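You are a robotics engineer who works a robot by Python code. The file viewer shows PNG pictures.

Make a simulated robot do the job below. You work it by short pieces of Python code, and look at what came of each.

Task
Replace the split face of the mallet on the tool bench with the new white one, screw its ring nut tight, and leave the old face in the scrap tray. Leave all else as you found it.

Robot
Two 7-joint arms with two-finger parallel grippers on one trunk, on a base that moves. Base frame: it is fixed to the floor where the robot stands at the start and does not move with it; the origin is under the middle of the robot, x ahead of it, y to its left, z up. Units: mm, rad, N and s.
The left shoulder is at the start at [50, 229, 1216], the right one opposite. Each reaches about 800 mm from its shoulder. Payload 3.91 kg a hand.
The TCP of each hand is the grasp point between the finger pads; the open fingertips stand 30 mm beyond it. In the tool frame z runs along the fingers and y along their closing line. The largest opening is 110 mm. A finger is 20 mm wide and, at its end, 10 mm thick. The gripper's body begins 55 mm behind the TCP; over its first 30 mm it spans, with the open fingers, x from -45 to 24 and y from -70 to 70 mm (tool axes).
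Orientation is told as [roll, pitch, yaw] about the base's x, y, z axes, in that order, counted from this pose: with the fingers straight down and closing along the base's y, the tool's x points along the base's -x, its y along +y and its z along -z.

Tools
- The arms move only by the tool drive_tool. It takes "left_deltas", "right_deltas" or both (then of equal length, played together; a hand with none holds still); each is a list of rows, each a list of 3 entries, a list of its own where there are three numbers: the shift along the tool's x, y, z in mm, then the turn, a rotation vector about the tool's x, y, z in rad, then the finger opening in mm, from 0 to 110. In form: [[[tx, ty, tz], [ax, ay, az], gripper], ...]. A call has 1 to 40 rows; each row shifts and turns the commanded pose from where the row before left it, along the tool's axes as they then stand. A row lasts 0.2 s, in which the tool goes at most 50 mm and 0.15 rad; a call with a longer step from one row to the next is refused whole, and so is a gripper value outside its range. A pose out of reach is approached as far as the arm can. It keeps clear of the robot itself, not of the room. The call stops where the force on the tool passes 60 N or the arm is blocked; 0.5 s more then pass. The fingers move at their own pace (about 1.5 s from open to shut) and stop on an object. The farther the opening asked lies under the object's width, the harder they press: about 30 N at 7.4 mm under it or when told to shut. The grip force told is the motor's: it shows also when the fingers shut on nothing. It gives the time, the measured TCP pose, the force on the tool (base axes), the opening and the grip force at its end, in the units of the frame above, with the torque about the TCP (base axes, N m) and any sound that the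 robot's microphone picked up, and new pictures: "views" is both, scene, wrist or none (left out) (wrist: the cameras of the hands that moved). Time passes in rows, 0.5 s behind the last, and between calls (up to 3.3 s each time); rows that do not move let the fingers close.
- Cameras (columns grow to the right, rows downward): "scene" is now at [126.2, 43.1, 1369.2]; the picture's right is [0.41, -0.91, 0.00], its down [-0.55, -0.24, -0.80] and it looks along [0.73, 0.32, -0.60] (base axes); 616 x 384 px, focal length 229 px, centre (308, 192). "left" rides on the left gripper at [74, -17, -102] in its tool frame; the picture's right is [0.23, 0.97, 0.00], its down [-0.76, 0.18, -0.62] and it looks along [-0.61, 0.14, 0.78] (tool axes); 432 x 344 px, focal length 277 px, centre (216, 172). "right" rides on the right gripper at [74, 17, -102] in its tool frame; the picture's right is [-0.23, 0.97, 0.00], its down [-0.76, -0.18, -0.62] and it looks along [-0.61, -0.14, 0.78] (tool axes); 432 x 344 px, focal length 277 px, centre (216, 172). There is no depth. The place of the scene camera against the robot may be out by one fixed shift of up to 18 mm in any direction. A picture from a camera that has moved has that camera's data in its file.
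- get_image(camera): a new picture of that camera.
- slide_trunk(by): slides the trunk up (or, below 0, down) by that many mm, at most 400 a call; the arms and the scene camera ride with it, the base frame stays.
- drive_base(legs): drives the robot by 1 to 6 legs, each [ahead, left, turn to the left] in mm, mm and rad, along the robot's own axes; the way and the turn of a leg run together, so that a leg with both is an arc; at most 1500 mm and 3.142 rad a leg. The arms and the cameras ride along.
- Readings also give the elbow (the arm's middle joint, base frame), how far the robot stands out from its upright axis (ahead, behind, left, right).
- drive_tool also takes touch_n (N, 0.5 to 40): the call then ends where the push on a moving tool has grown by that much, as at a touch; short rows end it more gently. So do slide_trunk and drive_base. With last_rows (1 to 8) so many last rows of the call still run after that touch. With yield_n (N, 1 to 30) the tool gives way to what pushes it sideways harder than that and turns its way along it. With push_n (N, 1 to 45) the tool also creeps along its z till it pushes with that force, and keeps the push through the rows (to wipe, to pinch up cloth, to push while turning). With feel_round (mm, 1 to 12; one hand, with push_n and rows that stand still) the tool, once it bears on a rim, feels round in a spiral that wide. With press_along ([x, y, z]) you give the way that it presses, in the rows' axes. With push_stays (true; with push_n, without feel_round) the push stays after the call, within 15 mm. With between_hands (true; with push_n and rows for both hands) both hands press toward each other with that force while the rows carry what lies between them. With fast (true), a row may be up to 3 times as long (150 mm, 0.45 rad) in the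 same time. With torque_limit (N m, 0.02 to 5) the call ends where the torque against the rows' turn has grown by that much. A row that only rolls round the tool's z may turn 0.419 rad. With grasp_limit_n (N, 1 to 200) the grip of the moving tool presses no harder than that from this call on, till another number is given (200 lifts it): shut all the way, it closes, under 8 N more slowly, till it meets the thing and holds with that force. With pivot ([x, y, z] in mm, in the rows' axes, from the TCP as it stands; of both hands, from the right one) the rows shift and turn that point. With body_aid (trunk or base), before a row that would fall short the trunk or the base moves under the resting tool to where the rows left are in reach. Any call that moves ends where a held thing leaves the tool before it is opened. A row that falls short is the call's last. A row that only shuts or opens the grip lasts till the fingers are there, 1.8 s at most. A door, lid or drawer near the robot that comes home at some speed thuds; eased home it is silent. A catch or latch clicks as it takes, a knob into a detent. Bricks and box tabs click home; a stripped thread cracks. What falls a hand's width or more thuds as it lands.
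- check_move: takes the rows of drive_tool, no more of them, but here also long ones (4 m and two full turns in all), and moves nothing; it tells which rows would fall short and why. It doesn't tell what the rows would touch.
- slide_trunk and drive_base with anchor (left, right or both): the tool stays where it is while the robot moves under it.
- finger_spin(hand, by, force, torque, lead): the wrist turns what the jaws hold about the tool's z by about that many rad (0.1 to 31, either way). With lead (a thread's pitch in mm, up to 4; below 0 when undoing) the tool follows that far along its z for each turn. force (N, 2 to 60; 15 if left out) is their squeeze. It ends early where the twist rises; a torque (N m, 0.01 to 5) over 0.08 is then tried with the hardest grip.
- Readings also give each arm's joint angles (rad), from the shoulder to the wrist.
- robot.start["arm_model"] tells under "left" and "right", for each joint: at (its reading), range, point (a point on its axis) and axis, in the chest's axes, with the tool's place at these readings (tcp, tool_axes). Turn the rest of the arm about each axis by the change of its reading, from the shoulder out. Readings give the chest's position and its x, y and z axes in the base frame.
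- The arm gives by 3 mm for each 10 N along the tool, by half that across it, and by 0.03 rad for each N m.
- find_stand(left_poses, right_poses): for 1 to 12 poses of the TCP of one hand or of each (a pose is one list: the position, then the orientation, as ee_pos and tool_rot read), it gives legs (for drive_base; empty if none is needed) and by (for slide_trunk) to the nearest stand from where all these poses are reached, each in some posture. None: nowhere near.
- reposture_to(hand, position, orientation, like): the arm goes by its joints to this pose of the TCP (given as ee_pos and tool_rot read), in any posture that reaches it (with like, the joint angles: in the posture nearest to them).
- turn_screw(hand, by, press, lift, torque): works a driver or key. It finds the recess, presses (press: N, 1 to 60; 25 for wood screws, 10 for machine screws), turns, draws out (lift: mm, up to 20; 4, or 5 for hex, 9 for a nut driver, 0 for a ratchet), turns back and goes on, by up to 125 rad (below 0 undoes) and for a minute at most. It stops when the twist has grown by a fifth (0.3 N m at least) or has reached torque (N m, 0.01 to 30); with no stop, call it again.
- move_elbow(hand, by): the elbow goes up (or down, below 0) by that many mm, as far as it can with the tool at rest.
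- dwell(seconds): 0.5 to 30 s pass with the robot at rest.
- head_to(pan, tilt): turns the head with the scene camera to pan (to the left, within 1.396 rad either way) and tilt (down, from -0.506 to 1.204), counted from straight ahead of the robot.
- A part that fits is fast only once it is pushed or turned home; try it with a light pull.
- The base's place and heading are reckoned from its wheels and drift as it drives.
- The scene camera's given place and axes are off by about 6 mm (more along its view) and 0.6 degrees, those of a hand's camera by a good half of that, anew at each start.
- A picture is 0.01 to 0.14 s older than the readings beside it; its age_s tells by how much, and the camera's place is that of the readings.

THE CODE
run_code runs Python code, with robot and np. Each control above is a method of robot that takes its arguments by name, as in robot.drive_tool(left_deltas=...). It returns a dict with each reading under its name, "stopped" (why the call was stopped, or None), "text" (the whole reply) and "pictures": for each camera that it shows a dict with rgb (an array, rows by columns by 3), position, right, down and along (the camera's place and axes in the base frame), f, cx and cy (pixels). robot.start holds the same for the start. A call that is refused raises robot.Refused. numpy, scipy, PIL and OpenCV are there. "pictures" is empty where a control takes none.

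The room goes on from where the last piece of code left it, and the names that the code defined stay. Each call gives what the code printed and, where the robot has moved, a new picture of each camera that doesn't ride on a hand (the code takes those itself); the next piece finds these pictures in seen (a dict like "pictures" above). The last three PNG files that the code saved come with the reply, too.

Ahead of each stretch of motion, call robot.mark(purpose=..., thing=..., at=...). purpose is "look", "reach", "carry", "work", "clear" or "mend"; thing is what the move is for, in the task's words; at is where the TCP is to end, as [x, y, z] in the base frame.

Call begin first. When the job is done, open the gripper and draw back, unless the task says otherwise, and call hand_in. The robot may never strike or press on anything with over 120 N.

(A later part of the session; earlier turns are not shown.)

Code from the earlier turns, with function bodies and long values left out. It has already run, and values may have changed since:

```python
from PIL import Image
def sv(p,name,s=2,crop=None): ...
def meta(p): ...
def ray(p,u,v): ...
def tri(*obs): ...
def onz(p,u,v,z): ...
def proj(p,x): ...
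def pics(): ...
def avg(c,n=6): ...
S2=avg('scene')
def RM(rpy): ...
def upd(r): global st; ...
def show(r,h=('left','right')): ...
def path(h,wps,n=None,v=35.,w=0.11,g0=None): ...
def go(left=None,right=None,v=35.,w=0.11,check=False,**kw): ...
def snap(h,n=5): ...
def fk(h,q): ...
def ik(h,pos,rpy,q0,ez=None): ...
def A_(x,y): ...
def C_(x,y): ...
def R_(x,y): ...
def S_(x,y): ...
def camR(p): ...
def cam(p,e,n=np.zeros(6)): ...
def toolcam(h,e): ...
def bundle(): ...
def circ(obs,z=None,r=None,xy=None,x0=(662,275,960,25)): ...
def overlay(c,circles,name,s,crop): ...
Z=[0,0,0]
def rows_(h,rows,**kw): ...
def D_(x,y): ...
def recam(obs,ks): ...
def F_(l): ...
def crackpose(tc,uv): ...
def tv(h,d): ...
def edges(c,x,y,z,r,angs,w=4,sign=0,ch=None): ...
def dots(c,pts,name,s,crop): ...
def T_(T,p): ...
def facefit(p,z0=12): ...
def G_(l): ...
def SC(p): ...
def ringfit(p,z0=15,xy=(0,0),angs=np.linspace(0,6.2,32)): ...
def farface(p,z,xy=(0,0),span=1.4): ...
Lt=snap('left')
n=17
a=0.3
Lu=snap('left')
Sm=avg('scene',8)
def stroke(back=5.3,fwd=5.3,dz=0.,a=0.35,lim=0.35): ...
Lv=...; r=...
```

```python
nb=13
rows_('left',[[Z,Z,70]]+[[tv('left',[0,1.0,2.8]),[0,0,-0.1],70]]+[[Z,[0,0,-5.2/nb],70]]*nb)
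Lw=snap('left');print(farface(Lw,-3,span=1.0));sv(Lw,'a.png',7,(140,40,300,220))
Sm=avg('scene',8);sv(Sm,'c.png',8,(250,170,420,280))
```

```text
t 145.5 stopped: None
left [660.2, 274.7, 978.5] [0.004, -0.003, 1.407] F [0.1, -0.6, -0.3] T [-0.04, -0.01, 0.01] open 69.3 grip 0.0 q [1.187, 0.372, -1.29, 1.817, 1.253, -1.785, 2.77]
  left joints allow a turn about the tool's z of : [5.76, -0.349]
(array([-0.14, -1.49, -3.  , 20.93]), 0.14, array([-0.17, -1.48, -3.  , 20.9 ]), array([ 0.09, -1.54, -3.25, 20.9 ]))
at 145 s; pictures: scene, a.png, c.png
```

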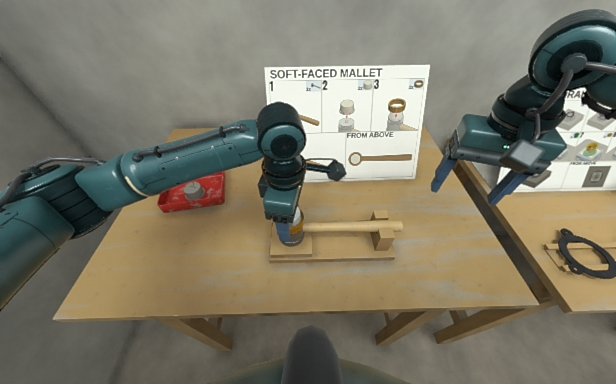

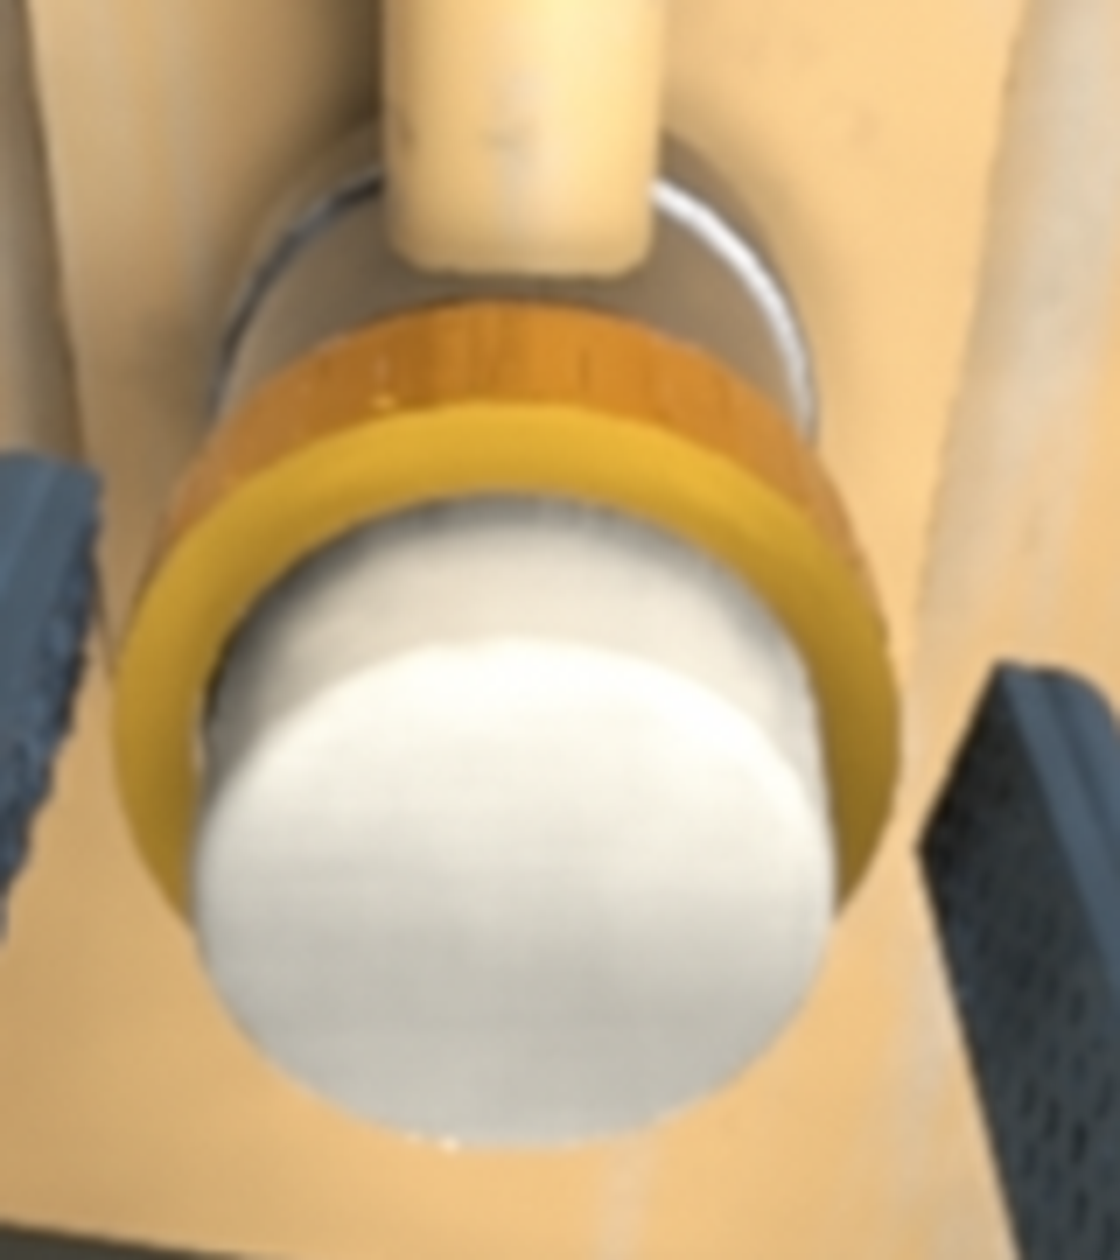

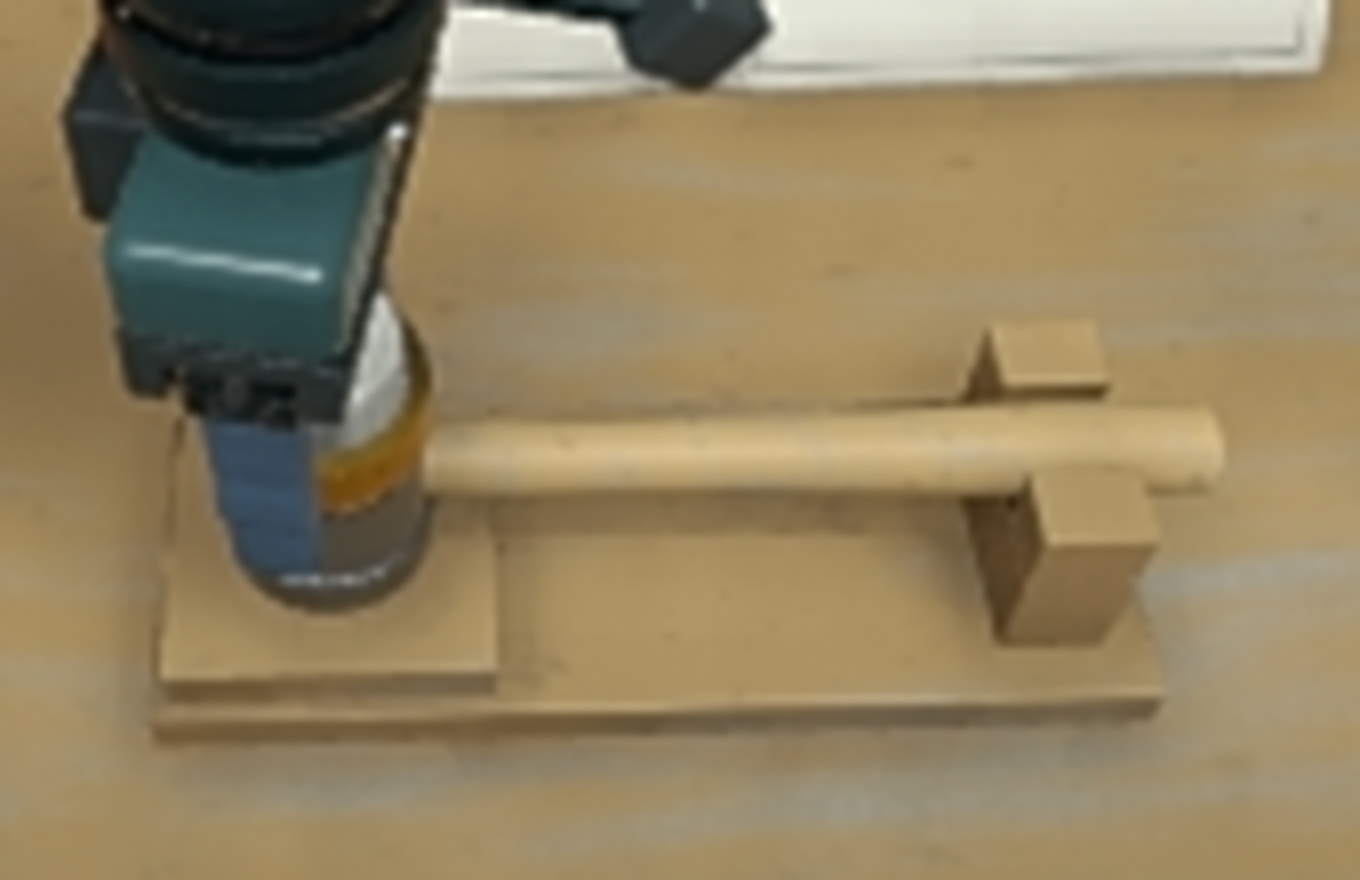

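```python
rows_('left',[[[0,-1.8,-0.5],Z,65],[Z,Z,0]])
nf=20;fwd=5.3
r=rows_('left',[[[0,0,2.1*fwd/nf/(2*np.pi)],[0,0,fwd/nf],0]]*nf,push_n=4,torque_limit=0.35)
Lx=snap('left');print(farface(Lx,-5,span=1.0));sv(Lx,'a.png',7,(140,40,300,220))
```

```text
t 146.8 stopped: None
left [662.2, 273.2, 978.6] [0.005, -0.004, 1.4] F [-1.1, -0.4, -0.1] T [-0.03, -0.02, 0.02] open 55.5 grip 29.3 q [1.21, 0.372, -1.307, 1.806, 1.271, -1.772, 2.761]
  left joints allow a turn about the tool's z of : [5.76, -0.349]
t 151.3 stopped: None
left [662.1, 273.9, 977.4] [0.004, -0.007, 2.383] F [-1.9, 0.9, 4.6] T [-0.22, 0.08, 0.04] open 55.5 grip 29.7 q [1.414, 0.401, -1.548, 1.803, 1.428, -1.571, -2.496]
  left joints allow a turn about the tool's z of : [0.524, -5.585]
(array([-0.72,  0.67, -5.  , 20.67]), 0.08, array([-0.46,  0.61, -5.  , 20.9 ]), array([-1.54,  0.86, -3.96, 20.9 ]))
at 151 s; pictures: scene, a.png
```

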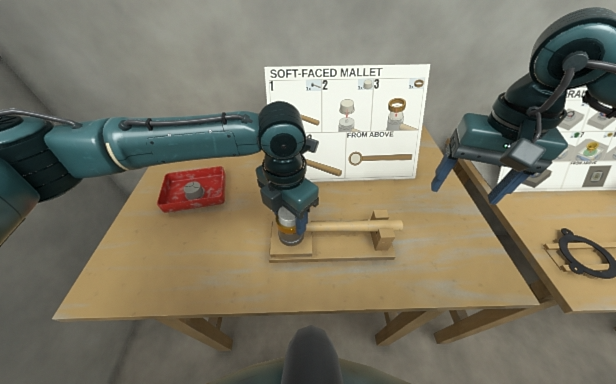

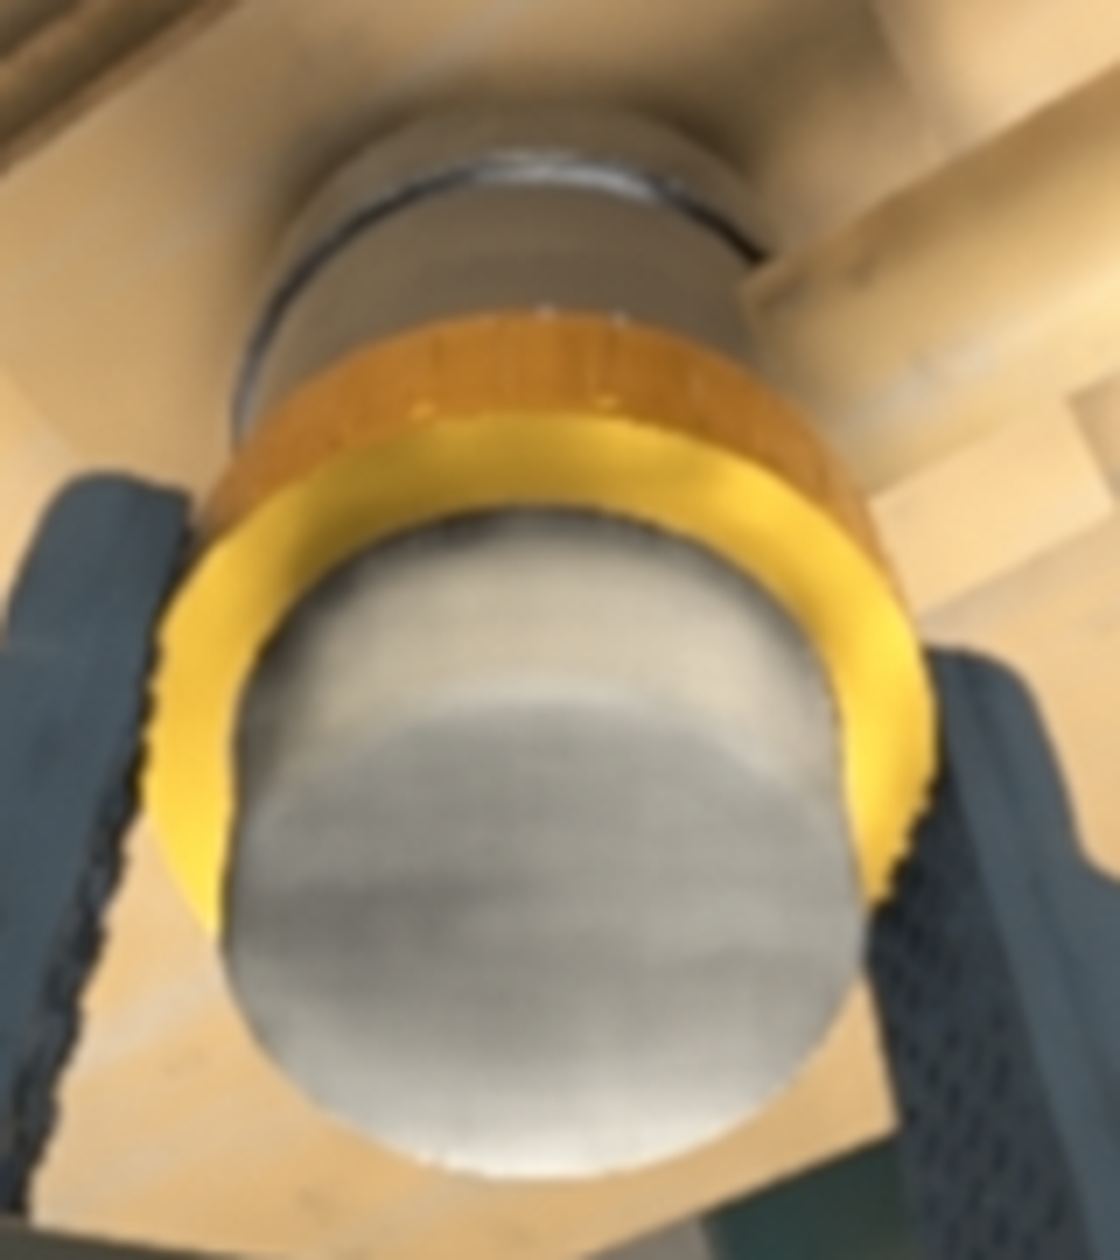

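```python
nb=13
rows_('left',[[Z,Z,70]]+[[tv('left',[-0.5,0.6,1.3]),[0,0,-0.1],70]]+[[Z,[0,0,-5.2/nb],70]]*nb)
Lw=snap('left');f=farface(Lw,-4.5,span=1.0);print(f)
dx,dy=np.clip((f[2][:2]+f[3][:2])/2-[0,0.4],-2,2)
rows_('left',[[[float(dx),float(dy),0],Z,65],[Z,Z,0]])
nf=38;fwd=5.3
r=rows_('left',[[[0,0,2.0*fwd/nf/(2*np.pi)],[0,0,fwd/nf],0]]*nf,push_n=4,torque_limit=0.35)
Lx=snap('left');print(farface(Lx,-6,span=1.0));sv(Lx,'a.png',7,(140,40,300,220))
Sm=avg('scene',8);sv(Sm,'c.png',8,(250,170,420,280))
```

```text
t 155.0 stopped: None
left [664.1, 275.5, 976.3] [0.005, -0.004, 1.406] F [0.2, 0.0, -0.1] T [0.0, -0.02, -0.01] open 69.6 grip 0.0 q [1.19, 0.372, -1.295, 1.808, 1.253, -1.778, 2.763]
  left joints allow a turn about the tool's z of : [5.76, -0.349]
(array([ 0.12,  0.41, -4.5 , 21.47]), 0.2, array([-0.53,  0.56, -4.5 , 20.9 ]), array([ 2.44, -0.12, -7.36, 20.9 ]))
t 156.1 stopped: None
left [661.7, 273.7, 976.2] [0.0, -0.007, 1.408] F [1.9, 0.8, 0.4] T [0.0, -0.14, -0.02] open 55.8 grip 29.8 q [1.19, 0.37, -1.297, 1.812, 1.25, -1.778, 2.766]
  left joints allow a turn about the tool's z of : [5.76, -0.349]
t 163.0 stopped: stopped in row 32 (left hand): the torque grew by the amount asked; the commanded pose is now the measured one
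left [662.1, 272.6, 975.0] [-0.004, 0.003, -2.833] F [-0.1, -0.9, 0.7] T [-0.2, -0.08, -0.43] open 55.6 grip 29.2 q [1.375, 0.4, -1.513, 1.812, 1.391, -1.597, -1.428]
  left joints allow a turn about the tool's z of : [1.571, -4.538]
  stopped in row 32 (left hand) : the torque grew by the amount asked; the commanded pose is now the measured one
(array([-2.05,  0.34, -6.  , 21.16]), 0.08, array([-2.35,  0.41, -6.  , 20.9 ]), array([-1.  ,  0.11, -7.25, 20.9 ]))
at 163 s; pictures: scene, a.png, c.png
```

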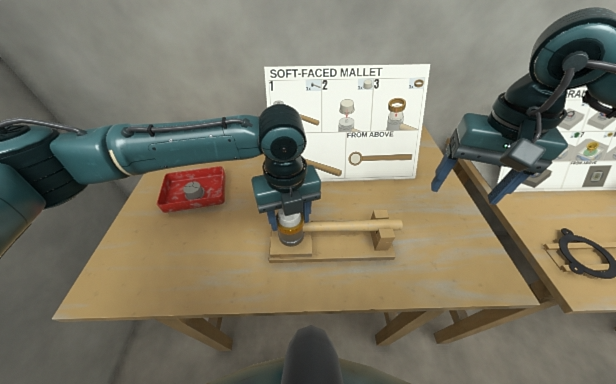

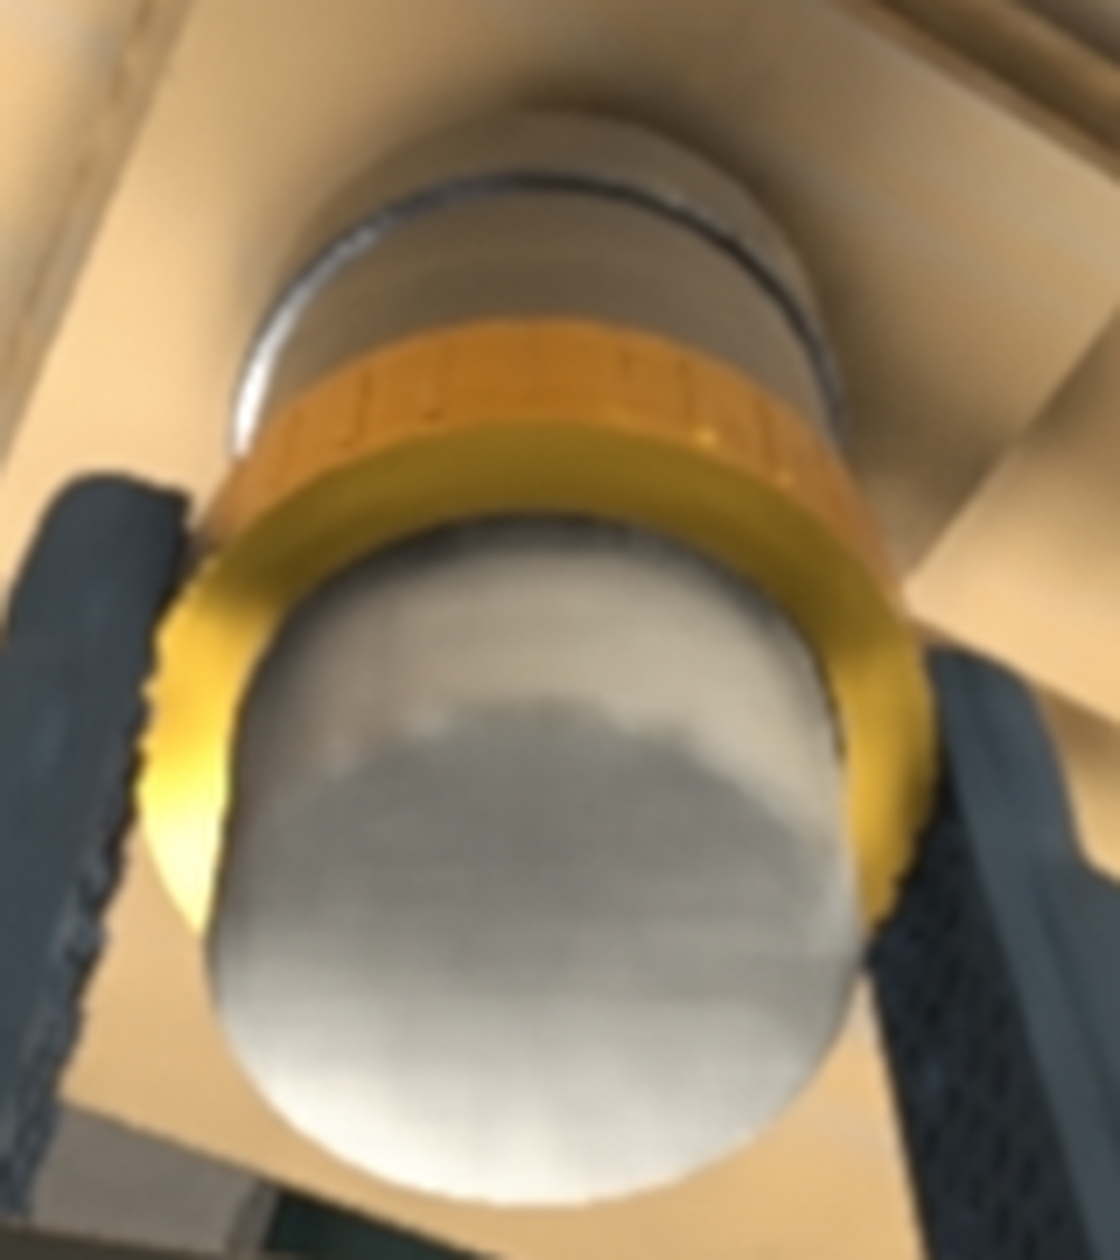

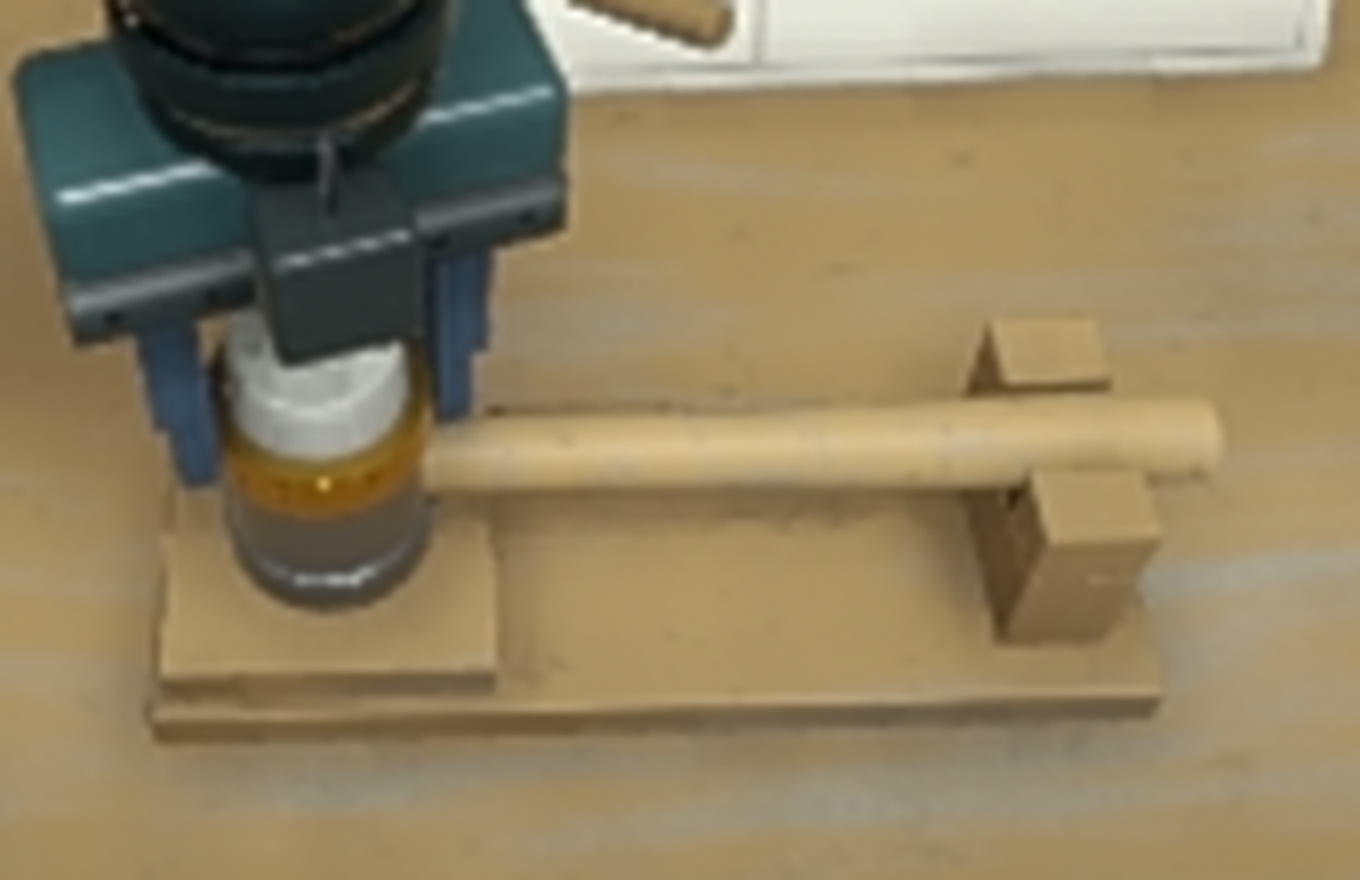

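```python
robot.mark(purpose="work",thing="ring nut",at=[662,273,975])
r=rows_('left',[[[0,0,0.15],[0,0,0.025],0]]*5+[[Z,Z,0]]*2,torque_limit=1.6)
Ly=snap('left');sv(Ly,'a.png',7,(140,40,300,220))
Sm=avg('scene',8);sv(Sm,'c.png',8,(250,170,420,280))
```

```text
t 164.8 stopped: None
left [661.4, 273.0, 974.0] [-0.006, -0.002, -2.918] F [1.6, 0.0, 0.7] T [-0.03, 0.0, 0.78] open 55.6 grip 29.1 q [1.379, 0.398, -1.517, 1.805, 1.395, -1.597, -1.517]
  left_mean force : [0.44, 0.03, -0.06]
  right_mean force : [-0.12, -0.01, 0.0]
  left joints allow a turn about the tool's z of : [1.396, -4.712]
at 165 s; pictures: scene, a.png, c.png
```

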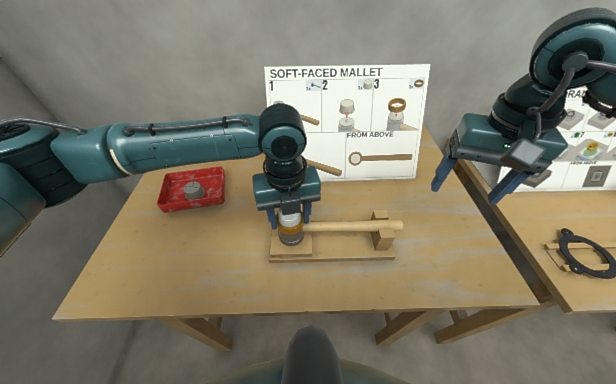

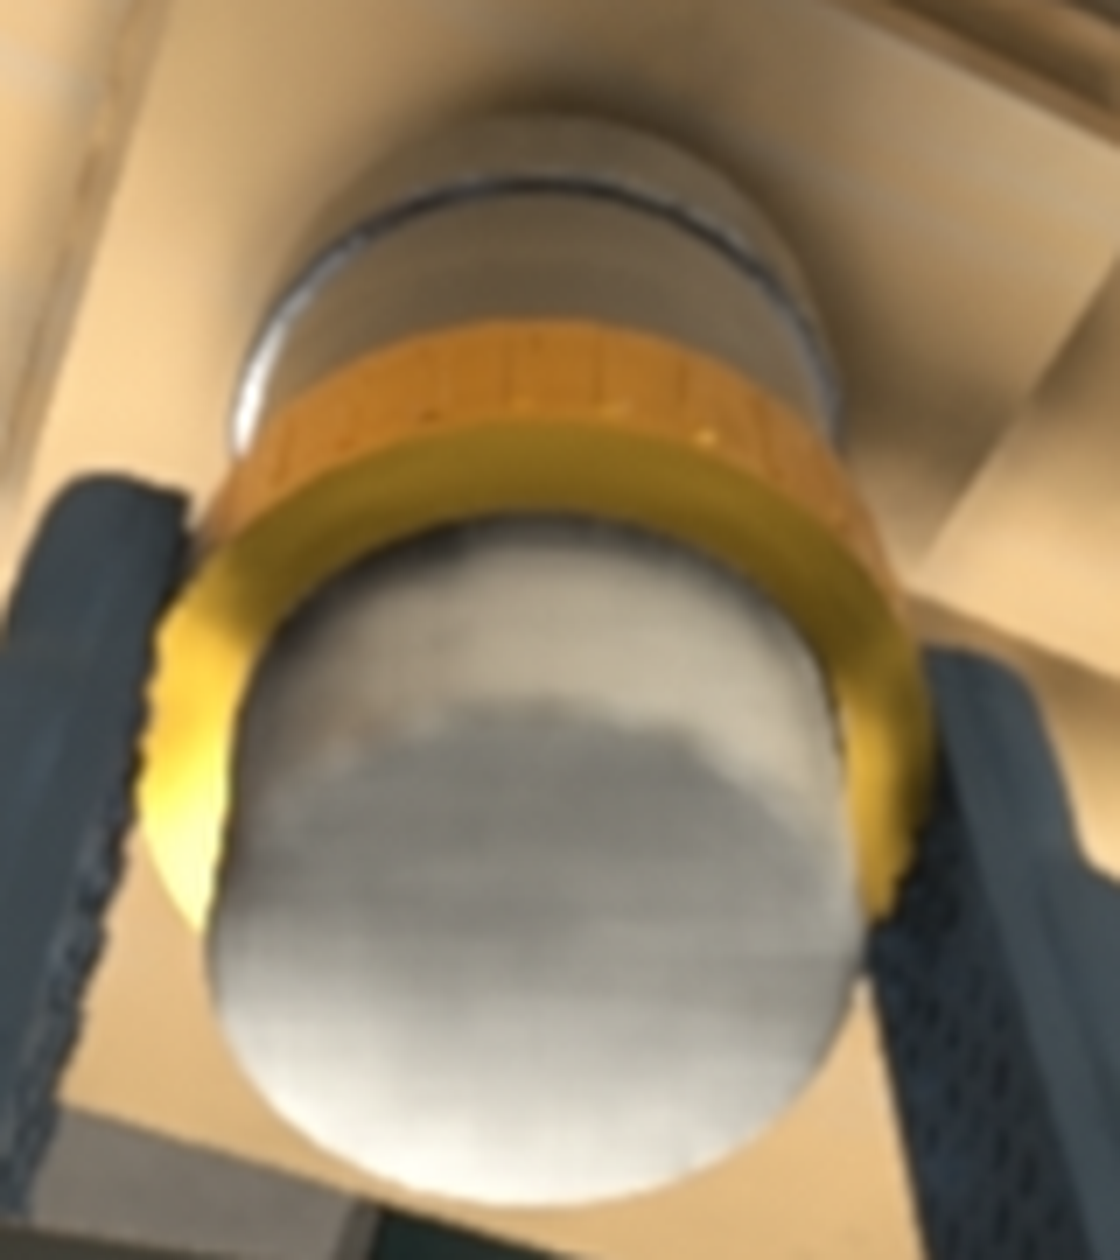

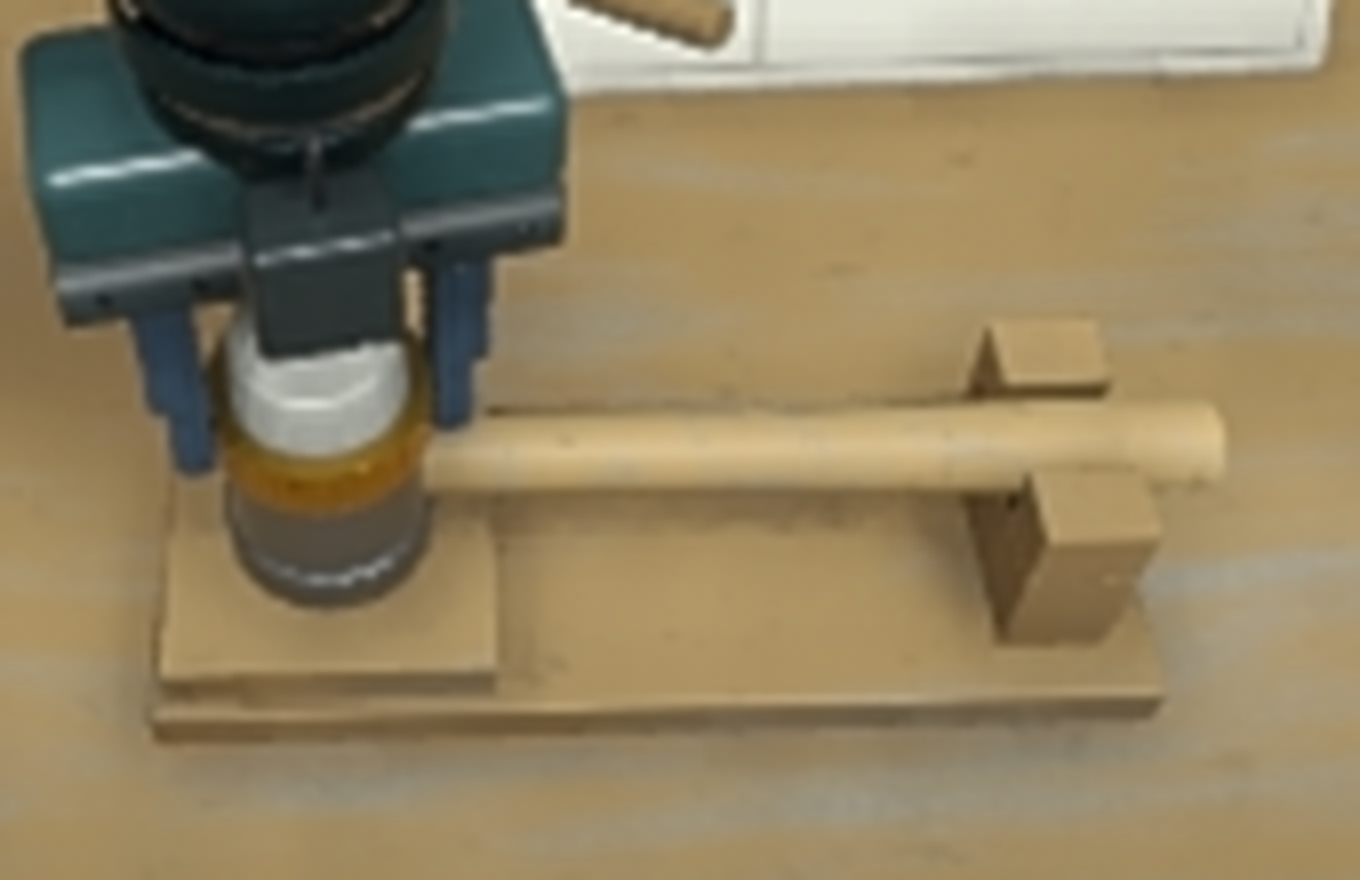

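```python
r=rows_('left',[[[0,0,0.1],[0,0,0.02],0]]*3+[[Z,Z,0]]*2,torque_limit=0.6)
Lz=snap('left');sv(Lz,'a.png',7,(140,40,300,220))
```

```text
t 166.3 stopped: None
left [661.3, 273.2, 973.8] [-0.002, 0.003, -2.97] F [0.5, -2.9, 2.9] T [-0.01, 0.0, 0.97] open 55.6 grip 28.4 q [1.379, 0.401, -1.518, 1.812, 1.391, -1.592, -1.564]
  left_mean force : [0.8, -2.51, 2.52]
  right_mean force : [0.2, -0.02, -0.07]
  left joints allow a turn about the tool's z of : [1.396, -4.712]
at 166 s; pictures: scene, a.png
```

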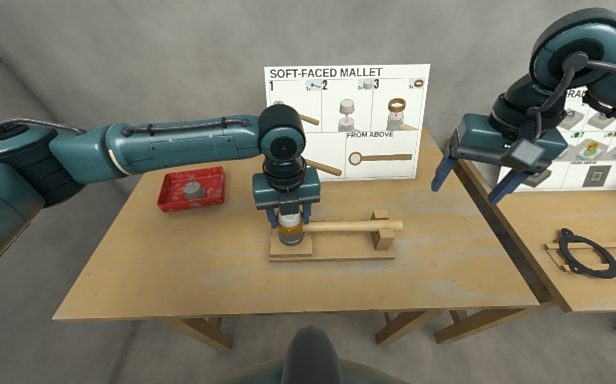

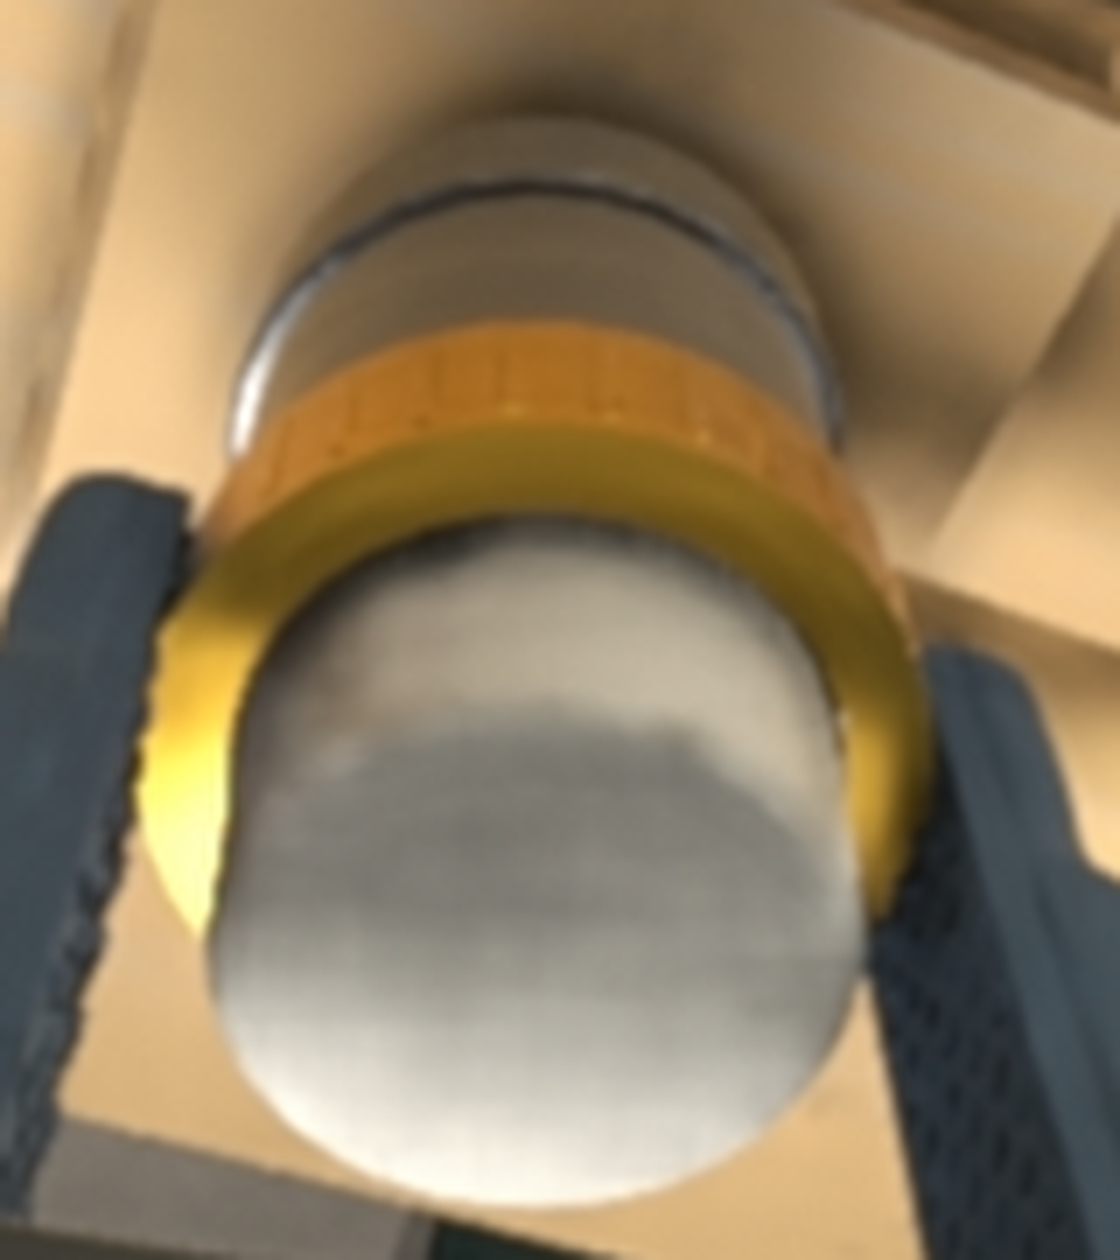

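```python
robot.mark(purpose="clear",thing="ring nut",at=[625,440,1110])
rows_('left',[[Z,Z,76]])
go([([661.5,274,1025],[0,0,-2.97],90),([648,340,1085],[0,0,-2.7],90),([625,440,1110],[0,0,-2.3],90)],v=28)
Sz=avg('scene',8)
Image.fromarray(np.vstack([S2['rgb'][140:290,130:500],Sz['rgb'][140:290,130:500]]).astype('uint8')).resize((1480,1200),Image.LANCZOS).save('c.png')
Image.fromarray(np.hstack([S2['rgb'][195:260,265:320],Sz['rgb'][195:260,265:320]]).astype('uint8')).resize((1320,780),Image.LANCZOS).save('b.png')
```

```text
t 167.1 stopped: None
left [662.2, 275.9, 972.8] [0.0, 0.004, -3.002] F [0.1, 0.6, -0.1] T [-0.06, 0.02, -0.01] open 75.7 grip 0.1 q [1.379, 0.403, -1.522, 1.813, 1.389, -1.588, -1.599]
  left_mean force : [0.26, -1.11, 0.89]
  right_mean force : [0.11, -0.07, 0.24]
  left joints allow a turn about the tool's z of : [1.396, -4.712]
t 169.8 stopped: None
left [625.0, 438.4, 1110.2] [-0.001, 0.0, -2.299] F [0.6, 0.0, 0.3] T [0.02, -0.02, -0.02] open 89.7 grip 0.1 q [1.58, 0.934, -1.272, 2.122, 1.738, -1.827, -1.089]
  left joints allow a turn about the tool's z of : [1.92, -4.014]
at 170 s; pictures: scene, c.png, b.png
```

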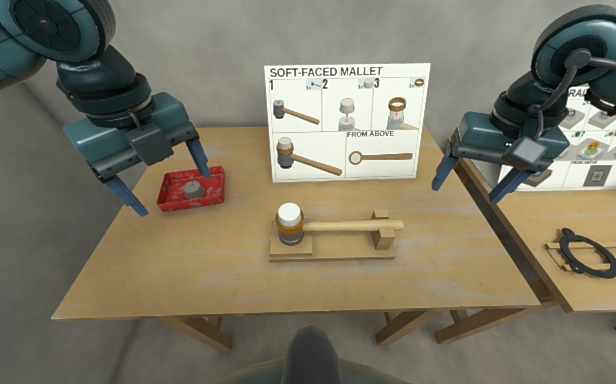

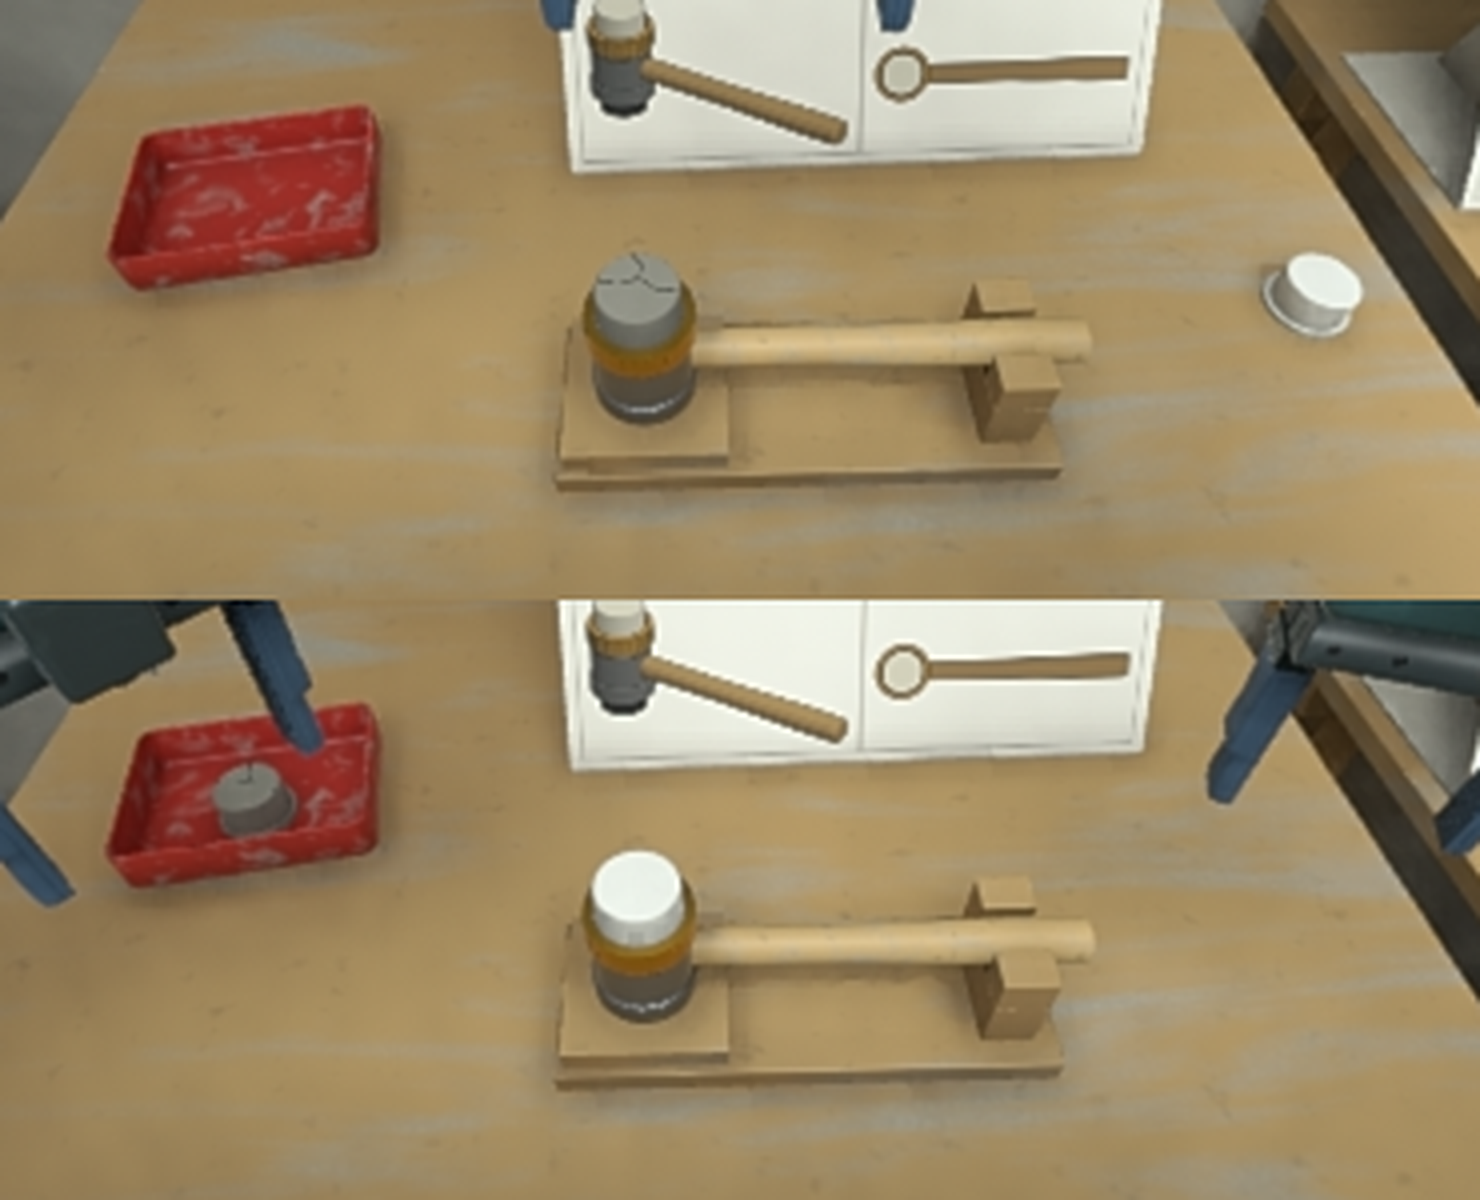

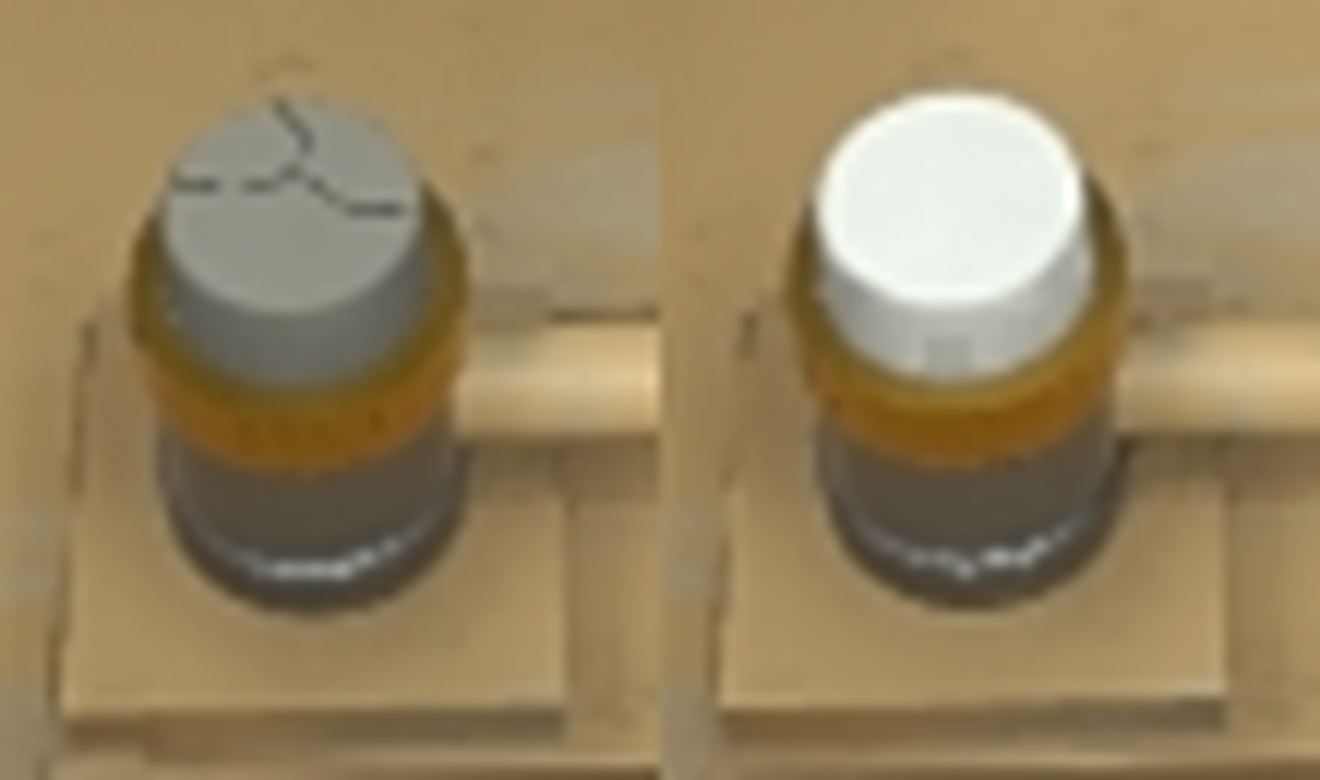

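Request:
hand_in()

```text
Handed in.
```

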